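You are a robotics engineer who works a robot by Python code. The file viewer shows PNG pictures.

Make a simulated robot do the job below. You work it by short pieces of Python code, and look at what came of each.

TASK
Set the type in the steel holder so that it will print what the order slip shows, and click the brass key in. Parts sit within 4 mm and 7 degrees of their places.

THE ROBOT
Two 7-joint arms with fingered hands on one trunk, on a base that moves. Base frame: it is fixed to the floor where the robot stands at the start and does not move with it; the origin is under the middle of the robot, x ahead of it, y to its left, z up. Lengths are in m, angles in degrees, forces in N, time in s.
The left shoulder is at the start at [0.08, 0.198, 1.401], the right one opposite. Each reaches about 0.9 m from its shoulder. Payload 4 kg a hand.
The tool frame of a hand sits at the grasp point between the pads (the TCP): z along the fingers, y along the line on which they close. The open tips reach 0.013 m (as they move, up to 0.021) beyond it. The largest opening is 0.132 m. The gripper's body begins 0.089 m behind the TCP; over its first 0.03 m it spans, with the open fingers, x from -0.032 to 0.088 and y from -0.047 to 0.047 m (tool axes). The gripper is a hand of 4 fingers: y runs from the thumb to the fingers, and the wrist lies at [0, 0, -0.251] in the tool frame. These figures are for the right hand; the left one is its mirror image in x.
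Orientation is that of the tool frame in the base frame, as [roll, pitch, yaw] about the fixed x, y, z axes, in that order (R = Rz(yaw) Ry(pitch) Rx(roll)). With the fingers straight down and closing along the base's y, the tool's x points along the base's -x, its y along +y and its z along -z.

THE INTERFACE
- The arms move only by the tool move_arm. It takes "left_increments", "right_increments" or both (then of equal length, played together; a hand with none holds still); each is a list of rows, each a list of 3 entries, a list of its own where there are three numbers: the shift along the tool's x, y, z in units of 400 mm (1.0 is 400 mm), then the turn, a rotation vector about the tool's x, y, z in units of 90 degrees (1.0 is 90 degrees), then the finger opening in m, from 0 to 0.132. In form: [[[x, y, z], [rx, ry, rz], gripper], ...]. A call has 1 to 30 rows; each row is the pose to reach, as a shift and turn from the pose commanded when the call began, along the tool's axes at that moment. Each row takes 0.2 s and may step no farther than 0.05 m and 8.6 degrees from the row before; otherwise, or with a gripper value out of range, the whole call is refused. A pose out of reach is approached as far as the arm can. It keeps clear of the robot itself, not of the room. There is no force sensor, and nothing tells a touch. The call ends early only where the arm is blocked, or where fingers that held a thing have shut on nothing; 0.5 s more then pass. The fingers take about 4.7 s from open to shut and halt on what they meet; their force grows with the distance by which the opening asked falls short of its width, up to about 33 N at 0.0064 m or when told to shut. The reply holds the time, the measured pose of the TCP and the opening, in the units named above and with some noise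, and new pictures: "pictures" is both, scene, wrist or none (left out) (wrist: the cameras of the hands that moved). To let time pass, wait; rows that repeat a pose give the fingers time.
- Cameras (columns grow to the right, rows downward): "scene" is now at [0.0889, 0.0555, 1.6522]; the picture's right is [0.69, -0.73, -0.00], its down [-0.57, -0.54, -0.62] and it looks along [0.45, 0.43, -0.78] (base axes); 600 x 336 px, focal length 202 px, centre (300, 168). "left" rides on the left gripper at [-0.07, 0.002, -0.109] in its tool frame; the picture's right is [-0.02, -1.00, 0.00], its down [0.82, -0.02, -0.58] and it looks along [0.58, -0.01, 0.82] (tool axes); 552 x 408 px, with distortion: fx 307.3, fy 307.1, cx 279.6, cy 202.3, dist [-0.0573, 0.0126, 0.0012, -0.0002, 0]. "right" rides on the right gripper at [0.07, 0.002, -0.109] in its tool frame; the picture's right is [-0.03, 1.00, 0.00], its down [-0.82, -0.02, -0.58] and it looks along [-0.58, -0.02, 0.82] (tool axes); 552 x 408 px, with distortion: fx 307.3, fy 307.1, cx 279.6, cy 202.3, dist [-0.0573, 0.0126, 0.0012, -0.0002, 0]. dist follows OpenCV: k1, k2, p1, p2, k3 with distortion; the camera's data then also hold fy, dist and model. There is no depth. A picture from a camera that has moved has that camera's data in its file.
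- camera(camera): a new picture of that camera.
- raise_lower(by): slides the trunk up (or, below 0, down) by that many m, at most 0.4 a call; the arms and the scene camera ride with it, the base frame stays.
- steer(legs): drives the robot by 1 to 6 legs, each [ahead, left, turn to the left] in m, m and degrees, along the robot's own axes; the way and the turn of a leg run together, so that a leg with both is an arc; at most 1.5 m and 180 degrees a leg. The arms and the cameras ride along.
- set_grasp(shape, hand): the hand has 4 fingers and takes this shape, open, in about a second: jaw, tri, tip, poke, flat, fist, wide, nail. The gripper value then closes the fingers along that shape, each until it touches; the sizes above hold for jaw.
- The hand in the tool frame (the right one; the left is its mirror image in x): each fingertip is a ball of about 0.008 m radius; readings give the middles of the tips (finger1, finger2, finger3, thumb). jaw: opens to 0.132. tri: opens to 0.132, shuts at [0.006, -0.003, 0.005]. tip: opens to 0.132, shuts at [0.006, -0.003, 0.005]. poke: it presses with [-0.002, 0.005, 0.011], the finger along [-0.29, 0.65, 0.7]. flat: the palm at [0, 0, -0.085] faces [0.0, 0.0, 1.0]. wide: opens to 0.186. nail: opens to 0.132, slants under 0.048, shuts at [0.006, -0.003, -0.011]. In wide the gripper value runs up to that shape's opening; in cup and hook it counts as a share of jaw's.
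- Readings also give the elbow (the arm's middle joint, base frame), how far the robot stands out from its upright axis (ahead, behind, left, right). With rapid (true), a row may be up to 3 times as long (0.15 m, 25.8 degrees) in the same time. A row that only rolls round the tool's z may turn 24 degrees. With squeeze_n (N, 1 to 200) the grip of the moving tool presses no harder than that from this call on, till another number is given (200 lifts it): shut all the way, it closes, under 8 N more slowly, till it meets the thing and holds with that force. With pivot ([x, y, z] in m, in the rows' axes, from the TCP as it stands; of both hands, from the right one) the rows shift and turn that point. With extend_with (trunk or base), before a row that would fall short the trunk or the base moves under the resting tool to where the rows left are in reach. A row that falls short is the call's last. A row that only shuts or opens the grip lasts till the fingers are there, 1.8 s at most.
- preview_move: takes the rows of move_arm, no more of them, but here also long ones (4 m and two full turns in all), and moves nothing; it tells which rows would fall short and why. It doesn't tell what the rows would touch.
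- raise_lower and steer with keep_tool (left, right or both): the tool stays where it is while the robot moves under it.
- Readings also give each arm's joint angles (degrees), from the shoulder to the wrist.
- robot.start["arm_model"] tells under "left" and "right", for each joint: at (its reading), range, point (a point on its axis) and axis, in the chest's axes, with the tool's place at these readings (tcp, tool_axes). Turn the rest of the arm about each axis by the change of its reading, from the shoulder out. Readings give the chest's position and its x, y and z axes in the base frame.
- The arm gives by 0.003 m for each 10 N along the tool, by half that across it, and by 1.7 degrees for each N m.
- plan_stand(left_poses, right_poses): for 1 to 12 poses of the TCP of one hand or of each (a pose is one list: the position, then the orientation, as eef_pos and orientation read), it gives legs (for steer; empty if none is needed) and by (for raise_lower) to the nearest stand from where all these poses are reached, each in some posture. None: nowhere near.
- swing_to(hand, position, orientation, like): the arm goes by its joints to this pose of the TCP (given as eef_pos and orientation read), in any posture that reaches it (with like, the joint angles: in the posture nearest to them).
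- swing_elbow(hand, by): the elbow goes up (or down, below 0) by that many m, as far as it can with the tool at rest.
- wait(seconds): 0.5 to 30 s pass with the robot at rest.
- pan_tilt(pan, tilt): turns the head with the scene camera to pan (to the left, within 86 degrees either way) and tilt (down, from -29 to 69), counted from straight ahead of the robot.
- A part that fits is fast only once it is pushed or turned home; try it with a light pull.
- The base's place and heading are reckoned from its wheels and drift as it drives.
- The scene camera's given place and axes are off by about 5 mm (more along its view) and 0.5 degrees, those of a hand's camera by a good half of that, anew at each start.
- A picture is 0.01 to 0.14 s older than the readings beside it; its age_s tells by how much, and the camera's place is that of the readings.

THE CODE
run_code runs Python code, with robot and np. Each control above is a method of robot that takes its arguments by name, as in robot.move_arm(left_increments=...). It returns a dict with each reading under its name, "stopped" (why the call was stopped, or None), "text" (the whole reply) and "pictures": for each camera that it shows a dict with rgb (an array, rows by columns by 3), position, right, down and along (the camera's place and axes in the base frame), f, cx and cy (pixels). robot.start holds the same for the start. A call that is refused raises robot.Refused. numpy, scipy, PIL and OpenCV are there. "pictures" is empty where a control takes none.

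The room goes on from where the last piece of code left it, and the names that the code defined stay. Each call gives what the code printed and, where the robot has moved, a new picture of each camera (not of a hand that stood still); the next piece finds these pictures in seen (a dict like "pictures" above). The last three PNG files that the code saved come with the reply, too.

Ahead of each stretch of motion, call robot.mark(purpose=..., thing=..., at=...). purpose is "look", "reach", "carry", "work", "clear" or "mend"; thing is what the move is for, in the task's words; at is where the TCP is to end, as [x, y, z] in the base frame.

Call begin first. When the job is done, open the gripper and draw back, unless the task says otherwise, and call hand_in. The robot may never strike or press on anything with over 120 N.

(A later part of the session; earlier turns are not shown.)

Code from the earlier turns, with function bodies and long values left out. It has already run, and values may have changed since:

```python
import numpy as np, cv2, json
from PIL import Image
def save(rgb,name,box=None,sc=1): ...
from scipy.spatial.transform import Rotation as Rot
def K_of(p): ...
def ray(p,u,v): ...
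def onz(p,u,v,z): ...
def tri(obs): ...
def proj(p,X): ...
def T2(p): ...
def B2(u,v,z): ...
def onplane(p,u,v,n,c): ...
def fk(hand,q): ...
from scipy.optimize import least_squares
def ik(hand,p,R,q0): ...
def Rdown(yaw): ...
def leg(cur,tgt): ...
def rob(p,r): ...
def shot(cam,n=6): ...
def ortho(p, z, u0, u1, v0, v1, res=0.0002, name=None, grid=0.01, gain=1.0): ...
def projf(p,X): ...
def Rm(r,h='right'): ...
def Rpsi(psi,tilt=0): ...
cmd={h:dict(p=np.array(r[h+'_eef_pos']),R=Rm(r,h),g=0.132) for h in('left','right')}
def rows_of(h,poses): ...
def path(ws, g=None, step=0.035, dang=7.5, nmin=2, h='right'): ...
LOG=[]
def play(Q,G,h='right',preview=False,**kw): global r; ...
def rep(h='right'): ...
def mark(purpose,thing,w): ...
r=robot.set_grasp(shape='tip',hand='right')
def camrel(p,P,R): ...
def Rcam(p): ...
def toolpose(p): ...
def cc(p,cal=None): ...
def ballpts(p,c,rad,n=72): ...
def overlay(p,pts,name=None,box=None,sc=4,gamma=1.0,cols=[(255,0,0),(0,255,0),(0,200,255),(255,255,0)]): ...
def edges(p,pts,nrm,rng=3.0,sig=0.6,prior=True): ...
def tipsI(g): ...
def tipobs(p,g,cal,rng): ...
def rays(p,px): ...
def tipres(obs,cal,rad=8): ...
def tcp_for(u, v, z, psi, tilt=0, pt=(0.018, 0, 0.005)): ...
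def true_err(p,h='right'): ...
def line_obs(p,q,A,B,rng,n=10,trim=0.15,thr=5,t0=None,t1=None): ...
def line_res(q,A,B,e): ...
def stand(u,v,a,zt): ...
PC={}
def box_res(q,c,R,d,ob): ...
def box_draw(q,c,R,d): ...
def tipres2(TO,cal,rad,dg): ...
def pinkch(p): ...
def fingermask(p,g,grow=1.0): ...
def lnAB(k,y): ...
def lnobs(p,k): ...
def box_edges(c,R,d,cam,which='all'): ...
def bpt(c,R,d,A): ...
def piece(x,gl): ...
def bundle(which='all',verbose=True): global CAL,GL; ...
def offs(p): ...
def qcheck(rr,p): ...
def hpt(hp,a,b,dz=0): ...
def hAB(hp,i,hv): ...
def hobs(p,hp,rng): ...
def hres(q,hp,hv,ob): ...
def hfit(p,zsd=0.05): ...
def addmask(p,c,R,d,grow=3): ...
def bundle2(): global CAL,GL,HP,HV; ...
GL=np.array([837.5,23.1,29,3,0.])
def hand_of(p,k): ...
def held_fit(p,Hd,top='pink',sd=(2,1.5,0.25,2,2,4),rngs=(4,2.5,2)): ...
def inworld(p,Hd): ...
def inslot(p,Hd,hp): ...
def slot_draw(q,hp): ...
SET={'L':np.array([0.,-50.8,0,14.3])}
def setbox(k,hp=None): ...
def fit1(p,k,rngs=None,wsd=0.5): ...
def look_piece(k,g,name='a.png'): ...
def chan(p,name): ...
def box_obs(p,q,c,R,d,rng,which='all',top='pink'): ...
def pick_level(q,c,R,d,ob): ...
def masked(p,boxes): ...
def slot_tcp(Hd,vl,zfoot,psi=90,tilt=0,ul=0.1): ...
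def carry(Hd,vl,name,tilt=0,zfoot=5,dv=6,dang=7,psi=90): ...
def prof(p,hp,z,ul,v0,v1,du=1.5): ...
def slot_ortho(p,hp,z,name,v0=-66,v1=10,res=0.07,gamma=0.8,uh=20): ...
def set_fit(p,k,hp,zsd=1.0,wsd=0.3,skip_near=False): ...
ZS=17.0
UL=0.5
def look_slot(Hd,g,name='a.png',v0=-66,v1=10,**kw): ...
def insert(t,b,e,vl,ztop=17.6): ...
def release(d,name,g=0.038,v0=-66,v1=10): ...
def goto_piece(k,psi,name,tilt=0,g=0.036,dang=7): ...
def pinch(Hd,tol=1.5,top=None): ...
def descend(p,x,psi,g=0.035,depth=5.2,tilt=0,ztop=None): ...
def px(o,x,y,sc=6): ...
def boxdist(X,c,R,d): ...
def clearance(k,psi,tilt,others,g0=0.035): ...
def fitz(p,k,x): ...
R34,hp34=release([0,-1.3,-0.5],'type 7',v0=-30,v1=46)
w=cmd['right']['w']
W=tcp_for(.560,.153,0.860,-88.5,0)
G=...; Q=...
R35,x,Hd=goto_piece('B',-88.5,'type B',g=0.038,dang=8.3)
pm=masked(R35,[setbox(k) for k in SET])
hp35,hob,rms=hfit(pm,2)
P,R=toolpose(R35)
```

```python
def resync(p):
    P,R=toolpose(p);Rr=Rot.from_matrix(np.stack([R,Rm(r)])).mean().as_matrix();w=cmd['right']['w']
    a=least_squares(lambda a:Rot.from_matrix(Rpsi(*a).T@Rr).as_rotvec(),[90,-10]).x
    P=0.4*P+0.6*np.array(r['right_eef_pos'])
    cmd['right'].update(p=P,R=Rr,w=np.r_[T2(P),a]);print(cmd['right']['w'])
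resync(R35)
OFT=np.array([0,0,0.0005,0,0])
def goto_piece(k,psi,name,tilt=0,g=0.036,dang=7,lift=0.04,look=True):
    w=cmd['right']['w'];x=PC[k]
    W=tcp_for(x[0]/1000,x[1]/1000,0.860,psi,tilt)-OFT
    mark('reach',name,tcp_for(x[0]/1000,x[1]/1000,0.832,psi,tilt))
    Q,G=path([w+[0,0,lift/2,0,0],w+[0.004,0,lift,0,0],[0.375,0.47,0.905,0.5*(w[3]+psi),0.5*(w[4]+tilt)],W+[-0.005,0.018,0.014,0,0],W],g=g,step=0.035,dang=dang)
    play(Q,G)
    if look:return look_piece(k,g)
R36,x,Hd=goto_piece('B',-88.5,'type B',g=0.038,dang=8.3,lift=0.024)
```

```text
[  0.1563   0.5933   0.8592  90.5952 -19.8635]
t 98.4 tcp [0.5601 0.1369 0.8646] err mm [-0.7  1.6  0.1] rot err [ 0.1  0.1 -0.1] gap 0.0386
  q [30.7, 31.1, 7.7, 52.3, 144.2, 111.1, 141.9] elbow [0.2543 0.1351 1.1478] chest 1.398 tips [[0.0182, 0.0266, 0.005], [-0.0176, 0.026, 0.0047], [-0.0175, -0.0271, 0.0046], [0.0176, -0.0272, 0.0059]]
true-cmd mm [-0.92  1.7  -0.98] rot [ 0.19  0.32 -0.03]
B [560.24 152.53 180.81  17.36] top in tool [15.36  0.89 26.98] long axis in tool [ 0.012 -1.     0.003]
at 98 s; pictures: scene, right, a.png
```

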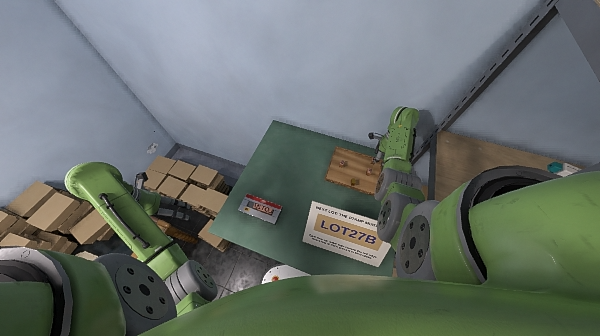

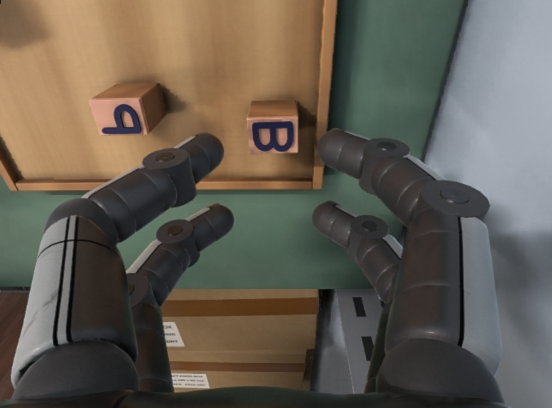

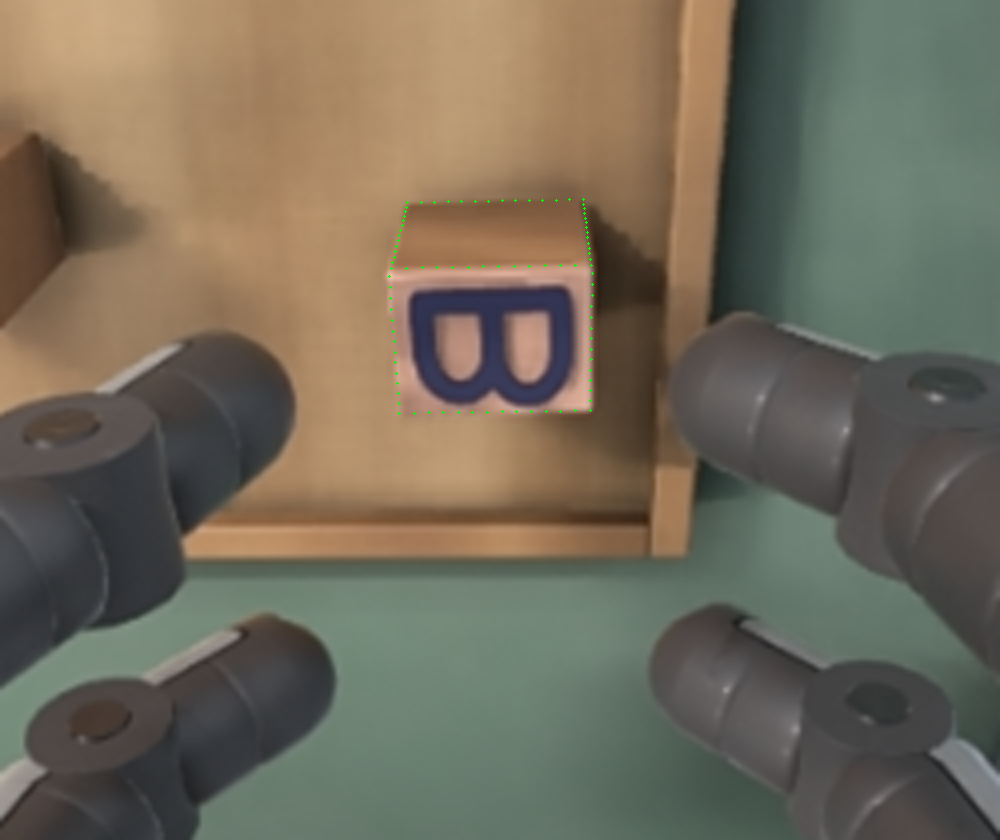

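```python
def descend(p,x,psi,g=0.035,depth=5.2,tilt=0,ztop=None):
    of=offs(p);of[:3]=0.5*of[:3]+0.5*np.array([-0.0004,0.0004,-0.0002]);of[3:]*=0.5
    W=tcp_for(x[0]/1000,x[1]/1000,((ztop or GL[0])-depth)/1000,psi,tilt)-of
    Q,G=path([W],g=g,step=0.015);play(Q,G)
PC['B']=x;print(fitz(R36,'B',x))
descend(R36,x,x[2]-270)
R37,x,Hd=look_piece('B',0.035);print(fitz(R37,'B',x))
if not r['stopped']:R38,HdB=pinch(Hd)
```

```text
[560.2456 153.0198 180.8853  17.1881 837.8356]
t 99.7 tcp [0.561  0.1337 0.8369] err mm [-0.1  0.2 -0.1] rot err [ 0.1  -0.04 -0.2 ] gap 0.0357
  q [30.8, 34.1, 3.6, 47.8, 147.6, 103.2, 146.2] elbow [0.2612 0.1357 1.1468] chest 1.398 tips [[0.0188, 0.0245, 0.0053], [-0.0175, 0.0254, 0.0051], [-0.0184, -0.0255, 0.0049], [0.0179, -0.0251, 0.0049]]
true-cmd mm [-0.17  0.03 -1.76] rot [-0.01 -0.05 -0.11]
B [560.38 152.29 181.4   17.61] top in tool [18.78 -0.3  -1.44] long axis in tool [-0.008 -1.    -0.   ]
[560.4037 152.529  181.4294  17.5187 837.1042]
lateral [ 0.8 -0.6 -0. ] depth 6.43
t 101.0 tcp [0.5614 0.1336 0.8369] err mm [ 0.2  0.1 -0.1] rot err [ 0.1  -0.04 -0.2 ] gap 0.0183
  q [30.8, 34.1, 3.6, 47.8, 147.6, 103.1, 146.2] elbow [0.2612 0.1357 1.1468] chest 1.398 tips [[0.018, 0.0171, 0.0046], [-0.0185, 0.0059, 0.0012], [-0.0187, -0.0058, 0.0009], [0.0183, -0.0163, 0.0044]]
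held shift [-0.47 -0.82 -0.21 -1.31 -0.2   0.06 -0.39  0.22] rms 0.6 in tool [18.31 -0.42 -1.65] dims [23.63 17.21 28.72  2.8  -0.11]
at 101 s; pictures: scene, right, a.png, b.png
```

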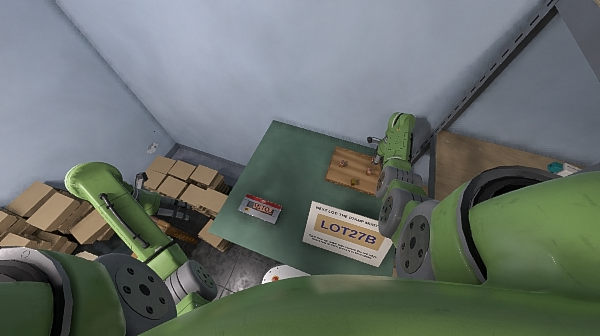

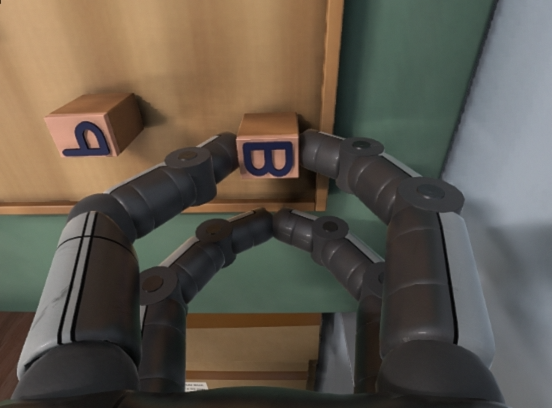

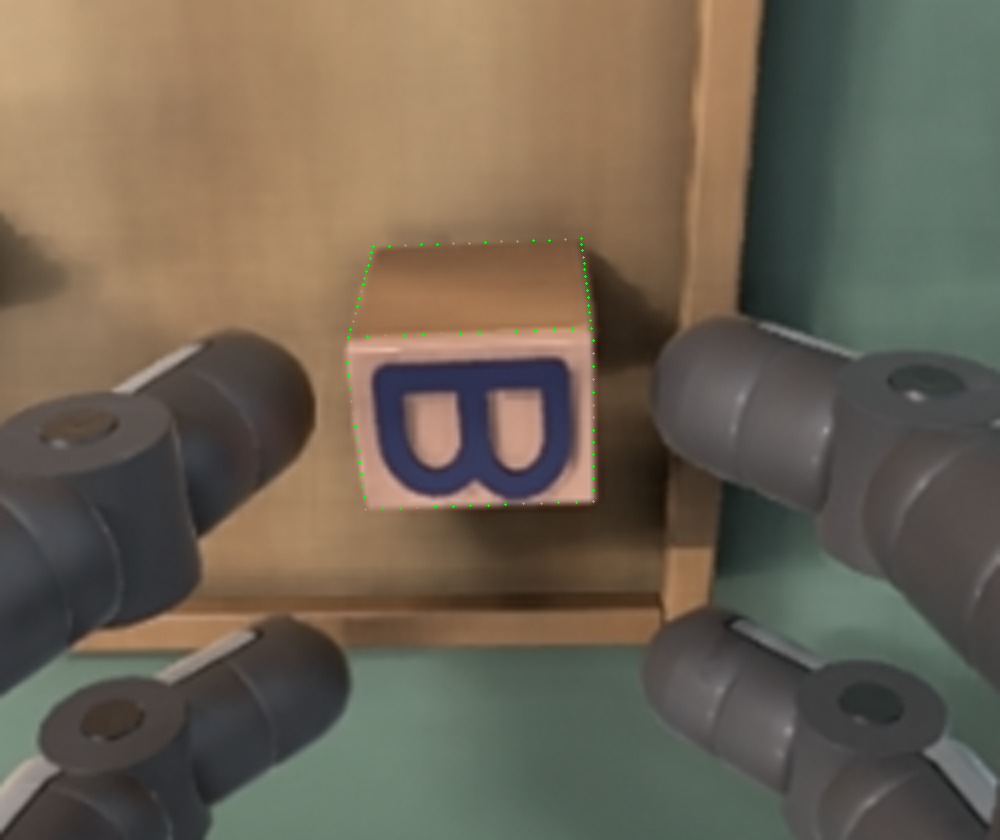

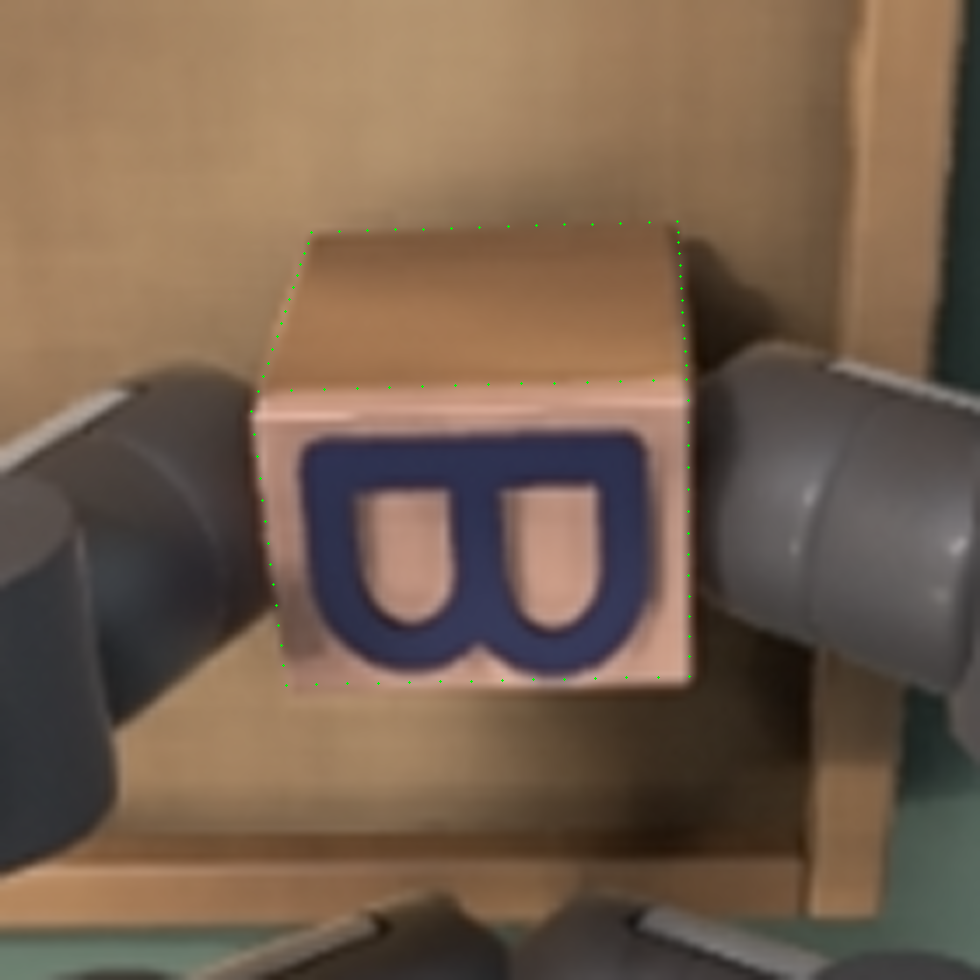

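```python
HdB['d'][1]=0.0176;HdB['c'][0]-=0.0002;SET['7'][1]=18.2
OFH=np.array([-0.0003,-0.0005,0.0,0,0])
carry(HdB,32.2,'type B',dv=9,dang=8.3)
R39,H2,hp,t,b,e=look_slot(HdB,0.02,v0=-10,v1=66,rngs=(3,2,1.5))
```

```text
t 107.8 tcp [0.1546 0.6204 0.8534] err mm [-0.7  0.3 -0.8] rot err [-0.4  0.1 -0.1] gap 0.0184
  q [-45.4, 19.4, 19.1, 53.6, 143.5, 112.6, 38.7] elbow [0.0825 0.3238 1.129 ] chest 1.3988 tips [[0.018, 0.0171, 0.0046], [-0.0185, 0.0059, 0.0012], [-0.0187, -0.0058, 0.0009], [0.0183, -0.0163, 0.0044]]
true-cmd mm [-0.26  0.83 -1.08] rot [-0.37  0.19 -0.02]
held shift [ 0.16  0.53 -0.12  0.22 -0.01  0.02 -0.02  0.13] rms 0.44 in tool [18.27  0.11 -1.77] dims [23.76 17.58 28.72  2.8  -0.11]
holder [154.56 561.29   0.15 822.1 ] rms 0.14 [0, 1, 2, 3, 5, 9]
in slot: top [ 0.51 41.41 32.89] foot [-0.22 41.32  4.18] rpy [-0.17  1.45  0.28]
at 108 s; pictures: scene, right, a.png, b.png
```

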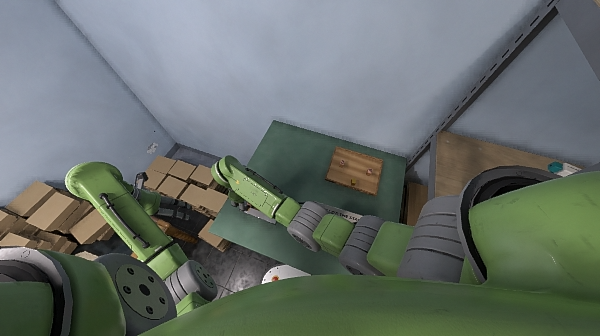

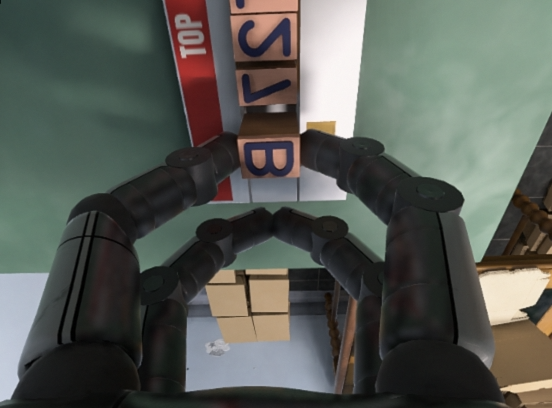

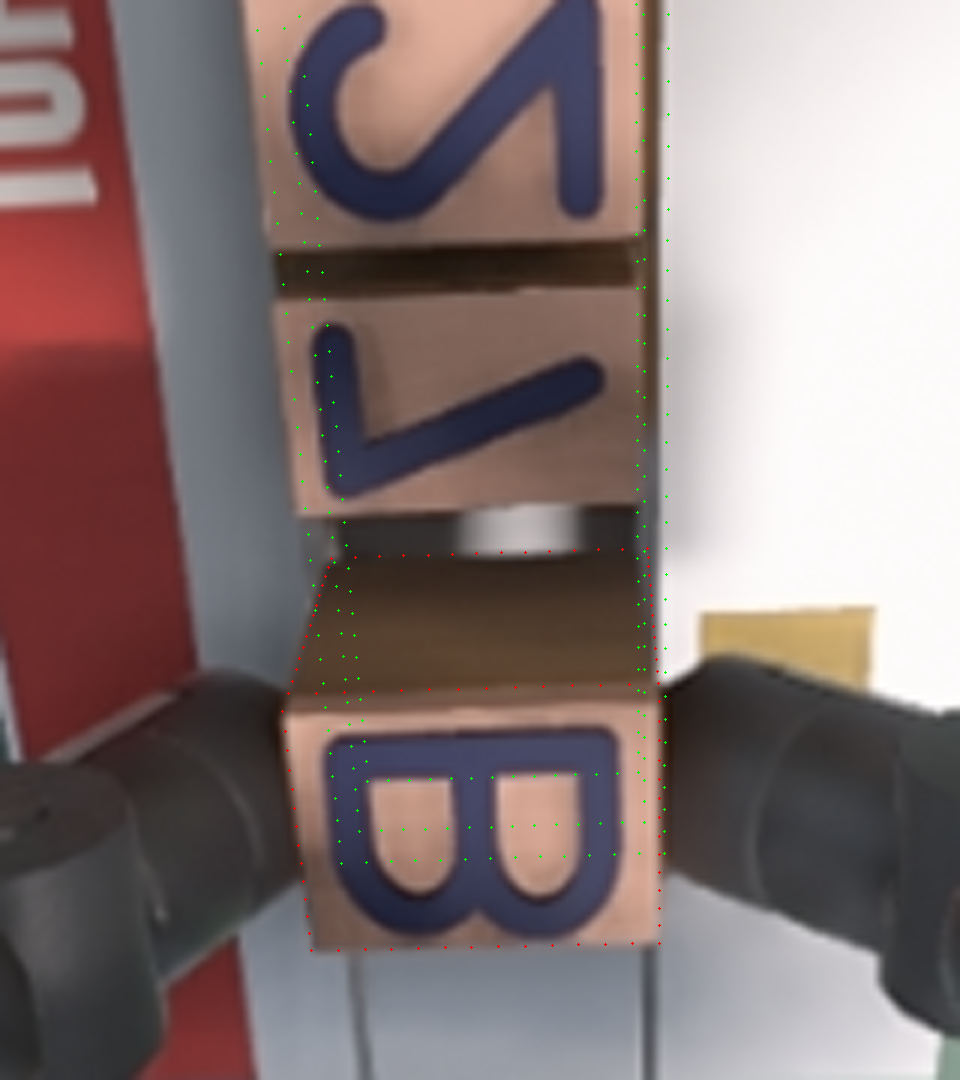

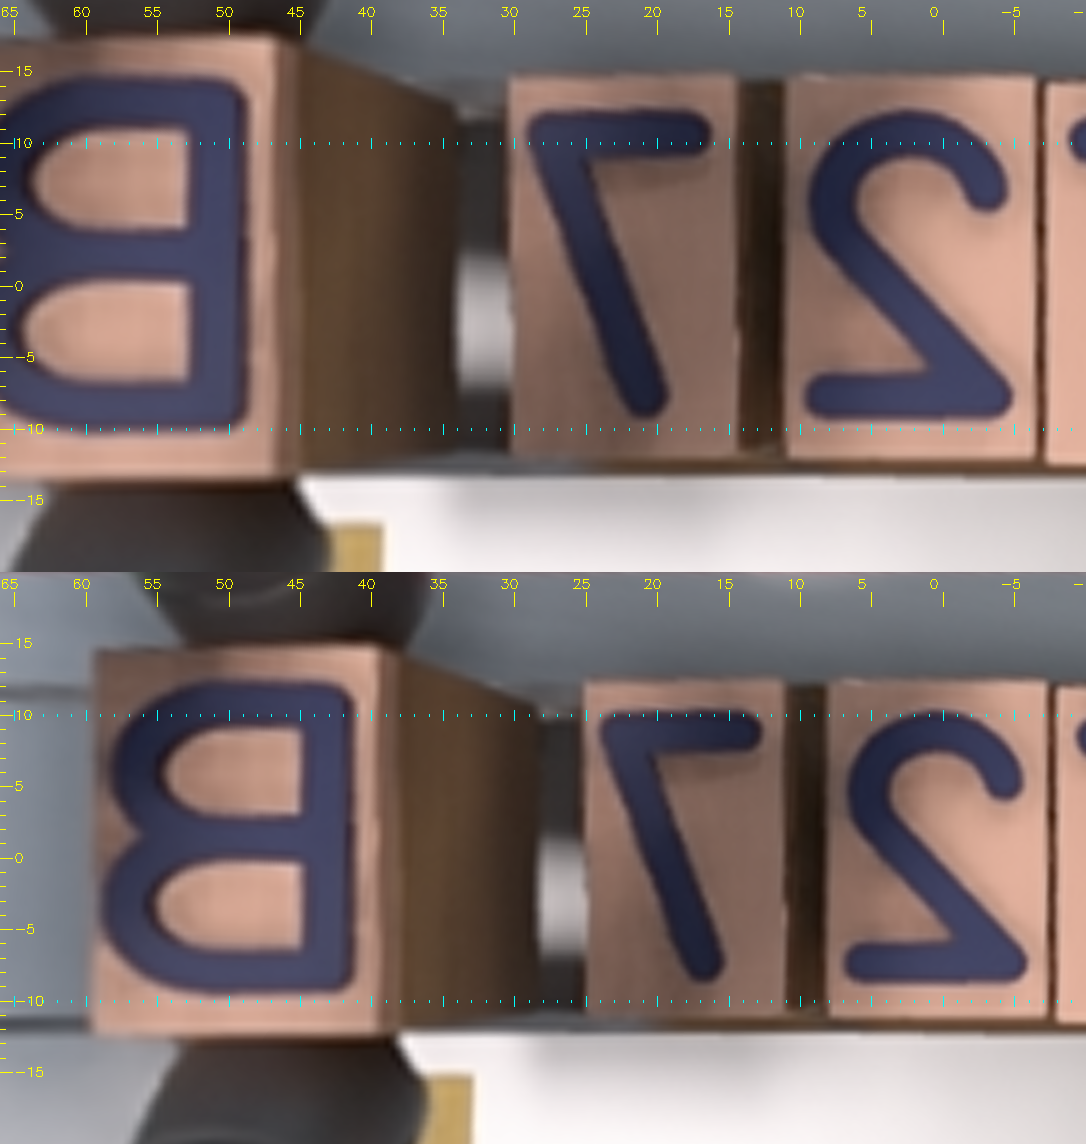

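```python
w=cmd['right']['w'];du=(UL-0.5*(b[0]+t[0]))/1000
Q,G=path([w+[du,-0.0015,-0.004,0,0],w+[du,-0.0058,-0.0142,0,0],w+[du,-0.0094,-0.0152,0,0]],step=0.005);play(Q,G)
R40,H2,hp,t,b,e=look_slot(H2,0.02,v0=-10,v1=66,rngs=(3,2,1.5))
```

```text
t 109.2 tcp [0.1558 0.612  0.8388] err mm [ 0.2  1.2 -0.2] rot err [ 0.1 -0.1 -0.1] gap 0.0184
  q [-45.3, 17.9, 18.3, 54.5, 144.4, 110.1, 39.9] elbow [0.08   0.3137 1.124 ] chest 1.3988 tips [[0.0179, 0.0182, 0.0053], [-0.0185, 0.0059, 0.0012], [-0.0187, -0.0058, 0.0009], [0.0183, -0.0163, 0.0044]]
true-cmd mm [-1.15  0.78 -1.5 ] rot [ 0.1  -0.11 -0.17]
held shift [-0.17  0.07 -0.03 -1.74 -0.03 -0.32 -0.11  0.02] rms 0.29 in tool [18.1   0.18 -1.8 ] dims [23.78 17.46 28.72  2.8  -0.11]
holder [153.57 561.22   0.32 821.51] rms 0.14 [0, 1, 2, 7, 10]
in slot: top [ 0.99 32.18 17.79] foot [ -0.37  32.26 -10.89] rpy [0.17 2.72 0.59]
at 109 s; pictures: scene, right, a.png, b.png
```

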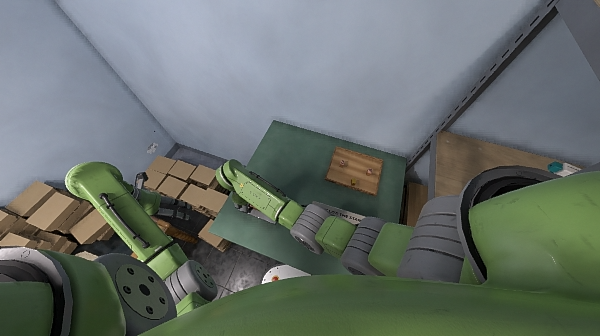

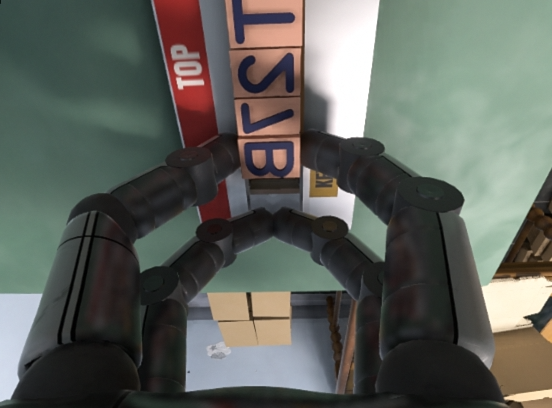

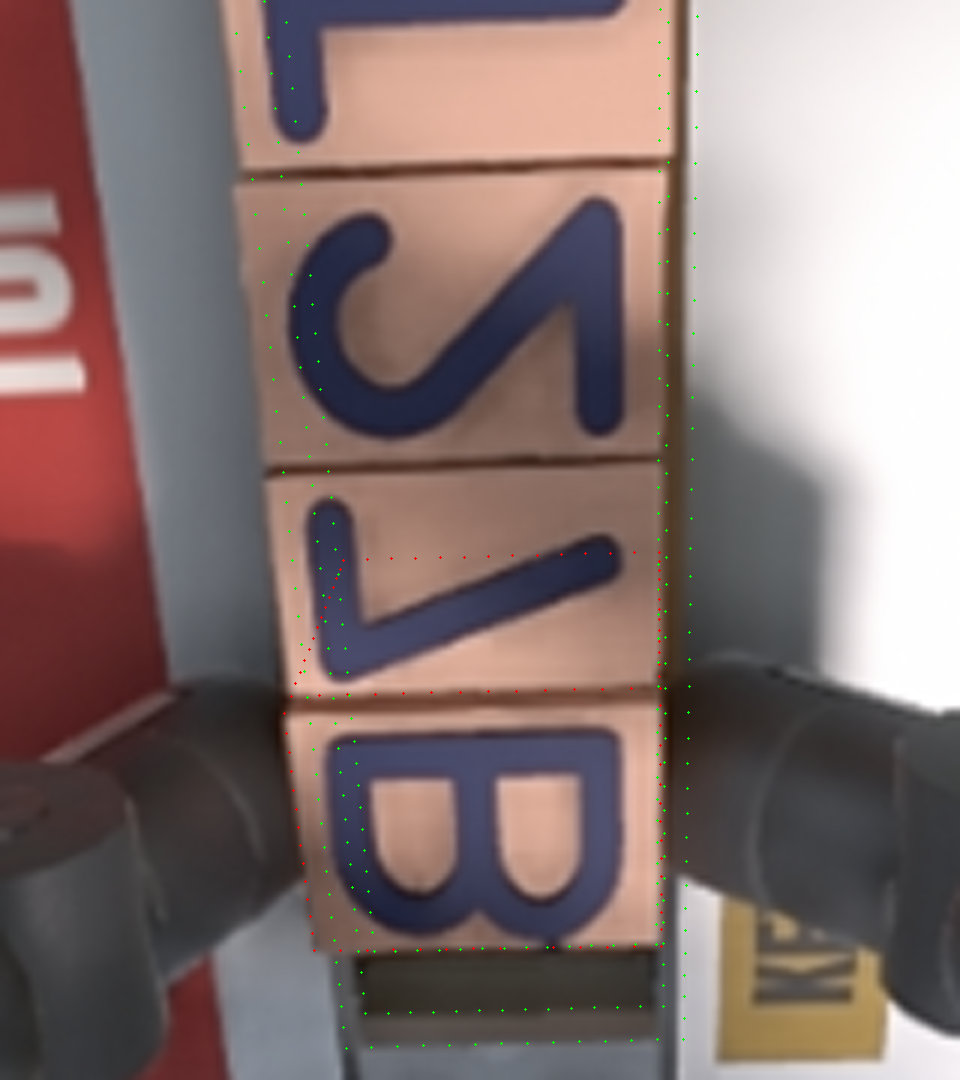

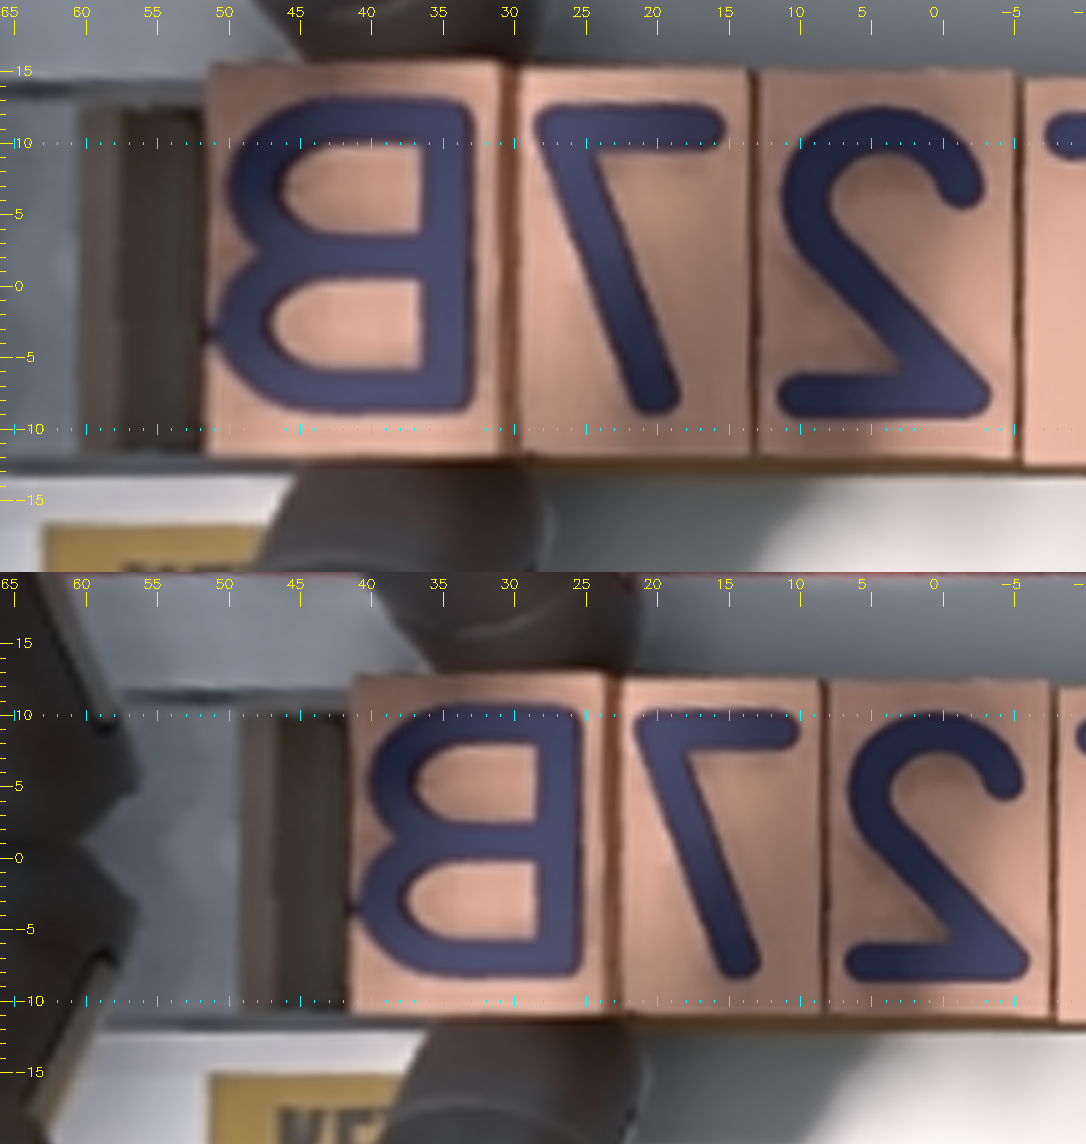

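```python
SET['7'][1]=15.6;SET['B']=np.array([0.7,32.1,0,17.6])
def release(d,name,g=0.038,v0=-66,v1=10):
    w=cmd['right']['w']+np.r_[np.array(d)/1000,0,0]
    if np.linalg.norm(d)>0:
        Q,G=path([w],step=0.005);play(Q,G)
    mark('clear',name,w+[0,0,0.04,0,0])
    play([w,w],[g,g])
    p=shot('right');true_err(p);fingermask(p,g);pm=masked(p,[setbox(k) for k in SET]);hp,hob,rms=hfit(pm,2);print('holder',hp.round(2),'rms',rms.round(2),[i for i,e in hob])
    slot_ortho(p,hp,ZS,'b.png',v0,v1,res=(v1-v0)/1100);return pm,hp
R41,hp41=release([-0.3,0,-1.0],'type B',v0=-10,v1=66)
```

```text
t 109.7 tcp [0.156  0.6109 0.8387] err mm [0.6 0.1 0.7] rot err [ 0.1 -0.1  0. ] gap 0.0184
  q [-45.3, 17.9, 18.2, 54.4, 144.4, 109.9, 40.0] elbow [0.08   0.3137 1.124 ] chest 1.3989 tips [[0.0181, 0.0166, 0.005], [-0.0185, 0.0059, 0.0012], [-0.0187, -0.0058, 0.0009], [0.0183, -0.0163, 0.0044]]
t 111.4 tcp [0.1557 0.6107 0.8392] err mm [0.4 0.  1.2] rot err [-0.  -0.1 -0.1] gap 0.0398
  q [-45.3, 18.0, 18.2, 54.3, 144.4, 110.1, 39.8] elbow [0.08   0.3137 1.124 ] chest 1.3989 tips [[0.0178, 0.0314, 0.0053], [-0.0184, 0.0251, 0.0045], [-0.0183, -0.0261, 0.0045], [0.0175, -0.0267, 0.0052]]
true-cmd mm [-1.26  0.84 -0.49] rot [ 0.03 -0.04 -0.19]
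holder [153.56 561.33   0.38 821.57] rms 0.18 [0, 1, 2, 5, 7, 10]
at 111 s; pictures: scene, right, b.png
```

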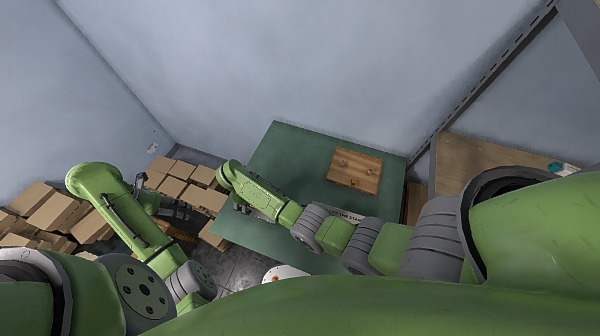

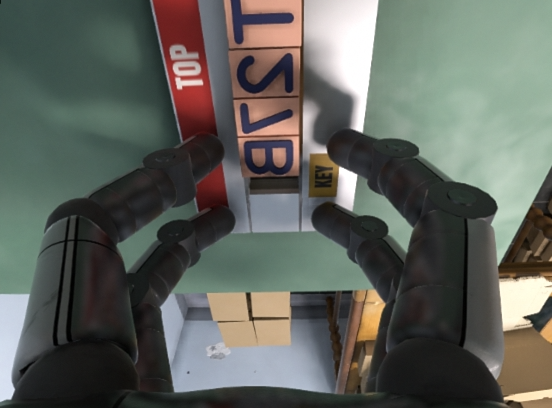

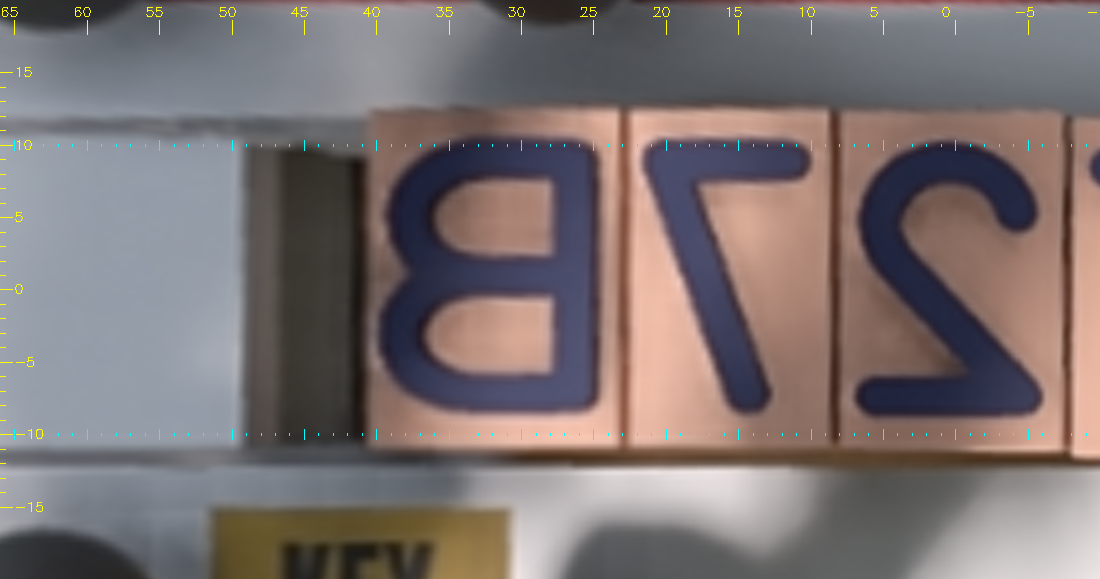

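```python
goto_piece('K',105.7,'brass key',g=0.043,look=False)
R42=shot('right');true_err(R42);fingermask(R42,0.043)
gk=np.array([834.3,23.5,26,0,0])
overlay(R42,[box_draw(cc(R42),*piece(PC['K'],gk))],'a.png',(210,60,340,180),8,0.8,cols=[(0,255,0)]);
```

```text
t 115.9 tcp [0.4098 0.2363 0.864 ] err mm [ 0.8 -1.6 -0.5] rot err [-0.  -0.1 -0. ] gap 0.0441
  q [15.8, -11.7, 40.7, 69.0, 138.5, 121.2, -42.9] elbow [0.1108 0.1546 1.1123] chest 1.4008 tips [[0.0179, 0.0301, 0.0043], [-0.0179, 0.0291, 0.0048], [-0.0173, -0.0287, 0.005], [0.0179, -0.0299, 0.0053]]
true-cmd mm [ 0.18 -1.67 -1.63] rot [ 0.11 -0.05  0.05]
at 116 s; pictures: scene, right, a.png
```

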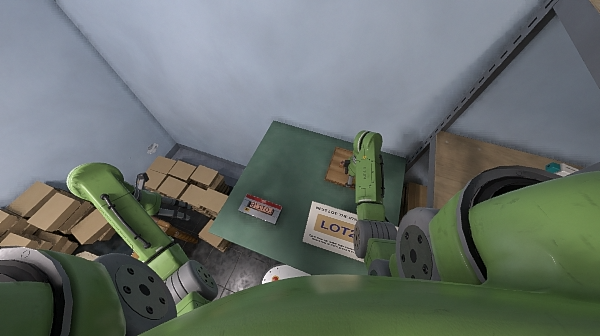

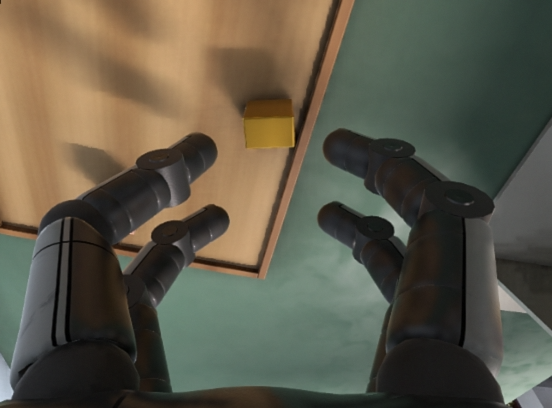

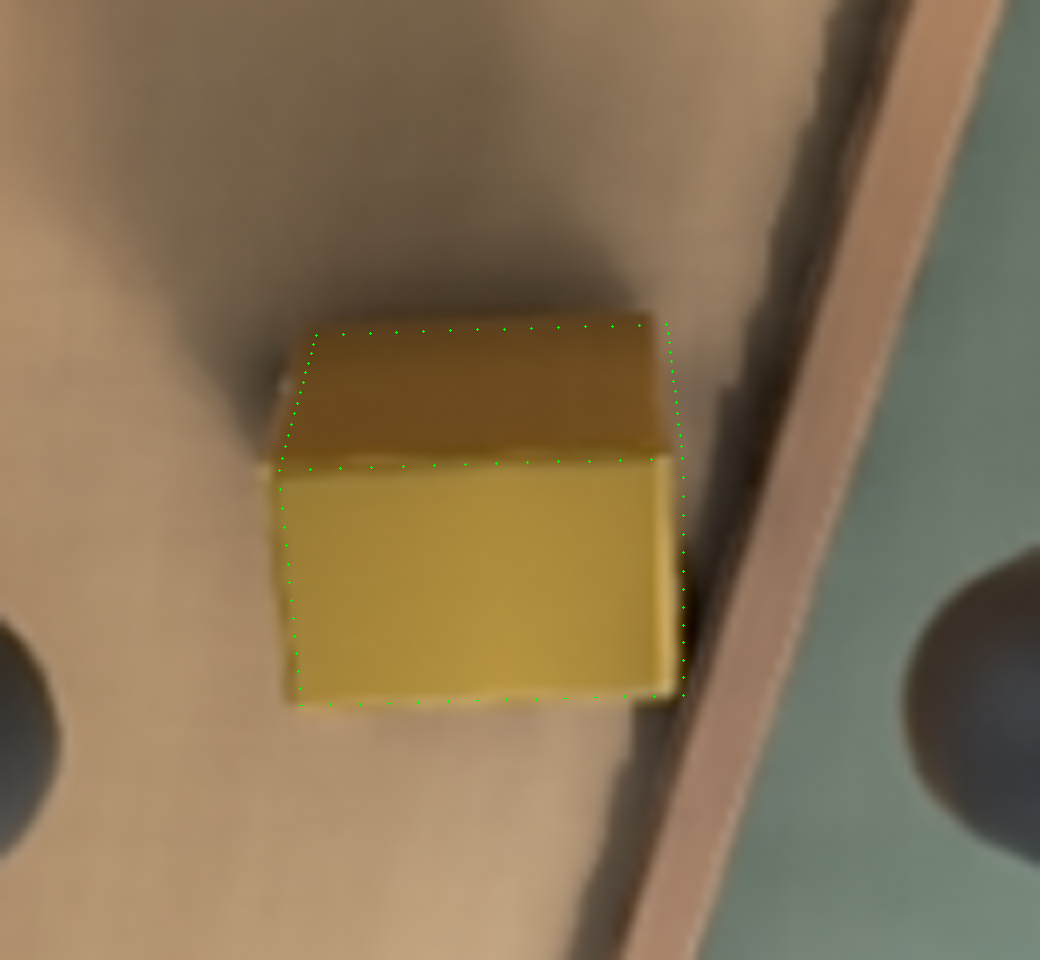

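```python
def fitkey(p,y0):
    q=cc(p);y=y0.copy()
    def mk(y):return piece(y[:4],np.array([y[4],23.5,y[5],0,0]))
    for rng in(4,2.5,2):
        ob=box_obs(p,q,*mk(y),rng,top=None)
        y=least_squares(lambda z:np.r_[box_res(q,*mk(z),ob)/0.5,np.repeat((z-y0)/[4,4,3,0.7,1,1]/3,9)],y,loss='soft_l1').x
    return y,mk(y)
yk,bx=fitkey(R42,np.r_[PC['K'][:3],15.9,834.5,26.5]);print(yk)
descend(R42,yk,yk[2]+90,depth=4.3,ztop=834.5)
R43=shot('right');true_err(R43);fingermask(R43,0.035)
yk2,bx=fitkey(R43,yk);print(yk2)
P,R=toolpose(R43);Hd=dict(k='K',c=R.T@(bx[0]-P),R=R.T@bx[1],d=bx[2]);print(Hd['c']*1000,Hd['R'][:,0])
overlay(R43,[box_draw(cc(R43),*bx)],'a.png',(200,80,340,220),7,0.8,cols=[(0,255,0)]);
```

```text
[414.7057 219.9536  16.9447  14.3986 836.1819  28.3195]
t 117.2 tcp [0.41   0.2361 0.8359] err mm [ 0.4 -1.7 -0.2] rot err [-0.1  -0.03  0.27] gap 0.0344
  q [15.7, -9.5, 36.5, 66.9, 141.8, 115.2, -40.5] elbow [0.1124 0.1615 1.1036] chest 1.4009 tips [[0.0179, 0.0251, 0.0055], [-0.0179, 0.0245, 0.0044], [-0.018, -0.0249, 0.0045], [0.0172, -0.0256, 0.0047]]
true-cmd mm [-1.05 -0.84 -1.79] rot [-0.03  0.03  0.21]
[413.6244 219.7278  16.1907  14.4844 835.9584  28.2195]
[17.9809  0.0847 -1.6107] [ 0.0098 -1.     -0.0006]
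at 117 s; pictures: scene, right, a.png
```

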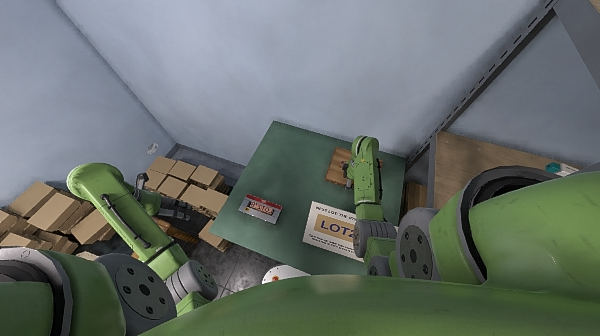

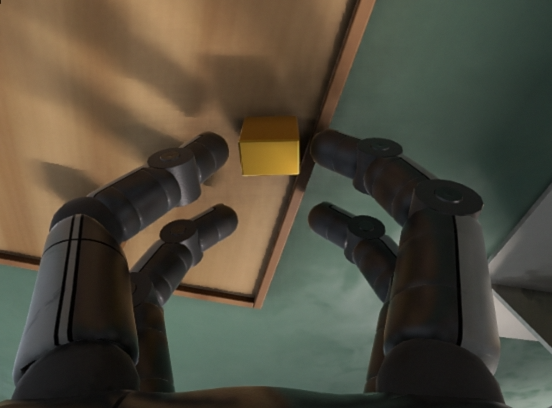

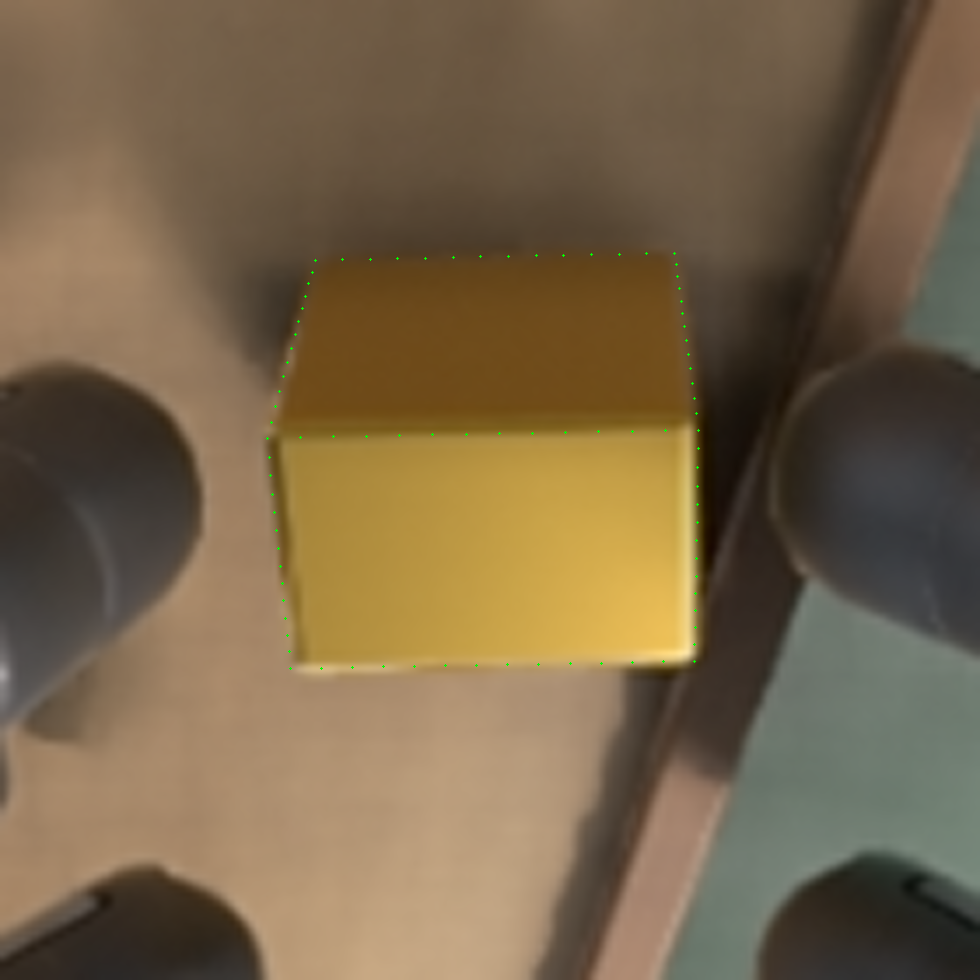

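```python
Hd['c']=np.array([0.0179,0.0002,-0.0009]);Hd['d']=np.array([0.0236,0.0152,0.0274,0,0])
play([cmd['right']['w']],[0.014],squeeze_n=24)
R44=shot('right');fingermask(R44,0.02)
HdK,ob=held_fit(R44,Hd,top=None,sd=(2,1,0.25,0.7,0.7,3))
overlay(R44,[box_draw(cc(R44),*inworld(R44,HdK))],'a.png',(200,80,340,220),7,0.8,cols=[(0,255,0)]);
```

```text
t 118.3 tcp [0.4094 0.2355 0.8349] err mm [-0.2 -2.3 -1.2] rot err [-0.1  -0.03  0.27] gap 0.0189
  q [15.8, -9.5, 36.4, 66.9, 141.9, 115.1, -40.5] elbow [0.1104 0.1591 1.1045] chest 1.4008 tips [[0.018, 0.0182, 0.0046], [-0.0185, 0.0047, -0.0001], [-0.0175, -0.0046, -0.0006], [0.018, -0.0156, 0.004]]
held shift [-1.15  0.46  0.18  1.79  1.52 -0.18 -0.31 -0.15] rms 0.49 in tool [16.75  0.66 -0.72] dims [23.45 14.89 27.4   0.    0.  ]
at 118 s; pictures: scene, right, a.png
```

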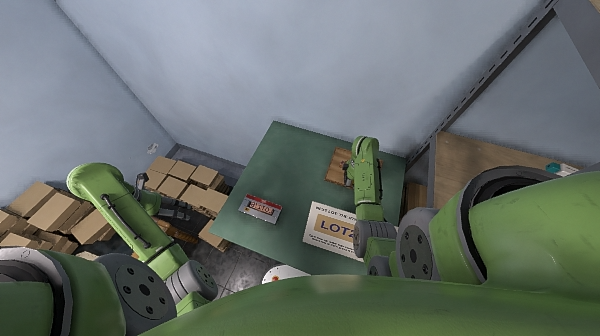

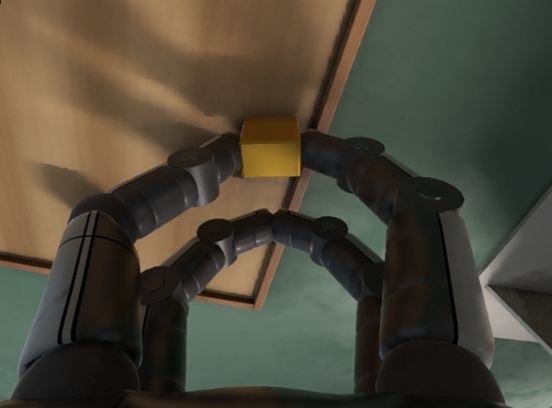

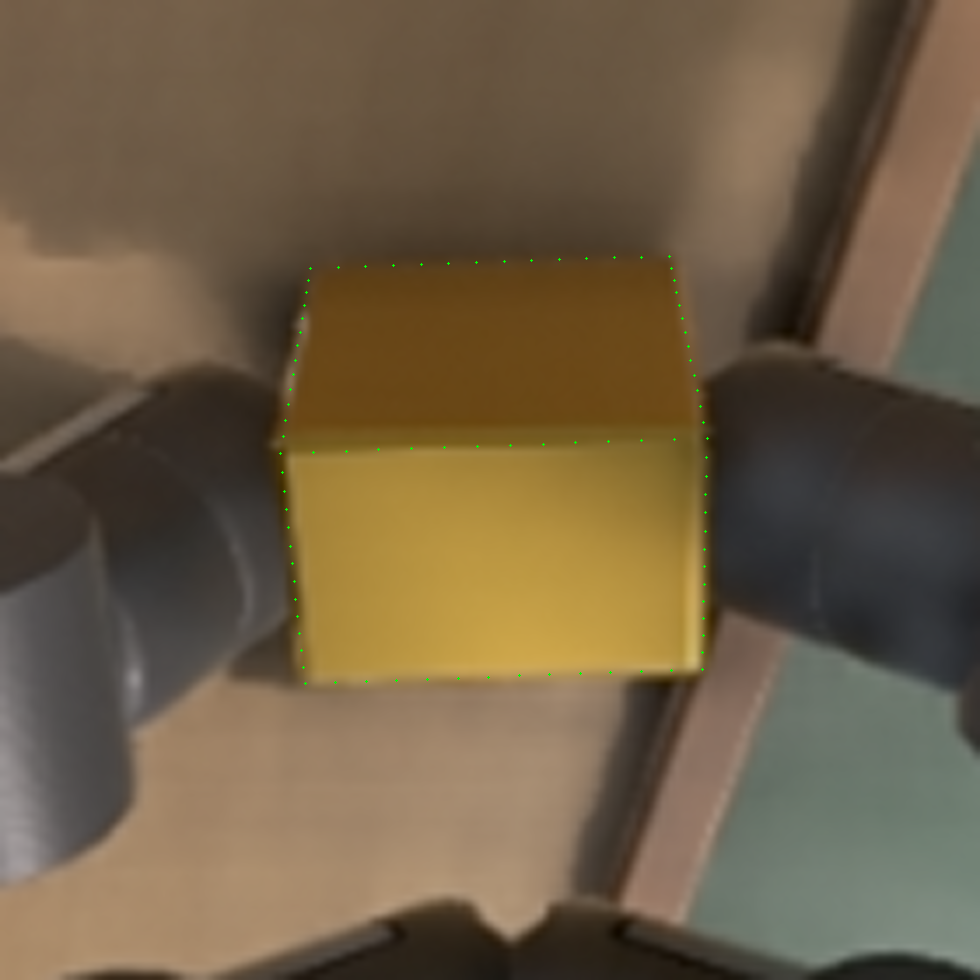

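```python
Hd['c']=np.array([0.0173,0.0006,-0.0008]);Hd['d'][1]=0.0155;HdK=Hd
OFH=np.array([-0.0004,-0.0005,-0.0008,0,0])
carry(HdK,50.6,'brass key',dv=5)
R45,H2,hp,t,b,e=look_slot(HdK,0.02,v0=10,v1=86,rngs=(3,2,1.5))
```

```text
t 123.8 tcp [0.1571 0.6339 0.854 ] err mm [ 1.3  0.2 -0.6] rot err [-0.2 -0.1  0.1] gap 0.0172
  q [-45.7, 23.8, 15.2, 51.3, 144.7, 109.7, 40.6] elbow [0.0838 0.3365 1.1406] chest 1.4013 tips [[0.018, 0.0182, 0.0046], [-0.0179, 0.0048, 0.0013], [-0.0183, -0.0056, 0.0002], [0.0178, -0.0168, 0.0056]]
true-cmd mm [ 1.22  0.16 -0.63] rot [-0.04 -0.04  0.03]
held shift [ 0.17 -0.25  0.19 -0.36 -0.58  0.45  0.2  -0.12] rms 0.45 in tool [17.47  0.35 -0.61] dims [23.48 15.7  27.4   0.    0.  ]
holder [154.74 560.56   0.34 822.63] rms 0.12 [0, 1, 2, 5, 7, 8, 9]
in slot: top [ 2.18 55.82 31.91] foot [ 2.01 56.15  4.51] rpy [ 0.68  0.38 -1.39]
at 124 s; pictures: scene, right, a.png, b.png
```

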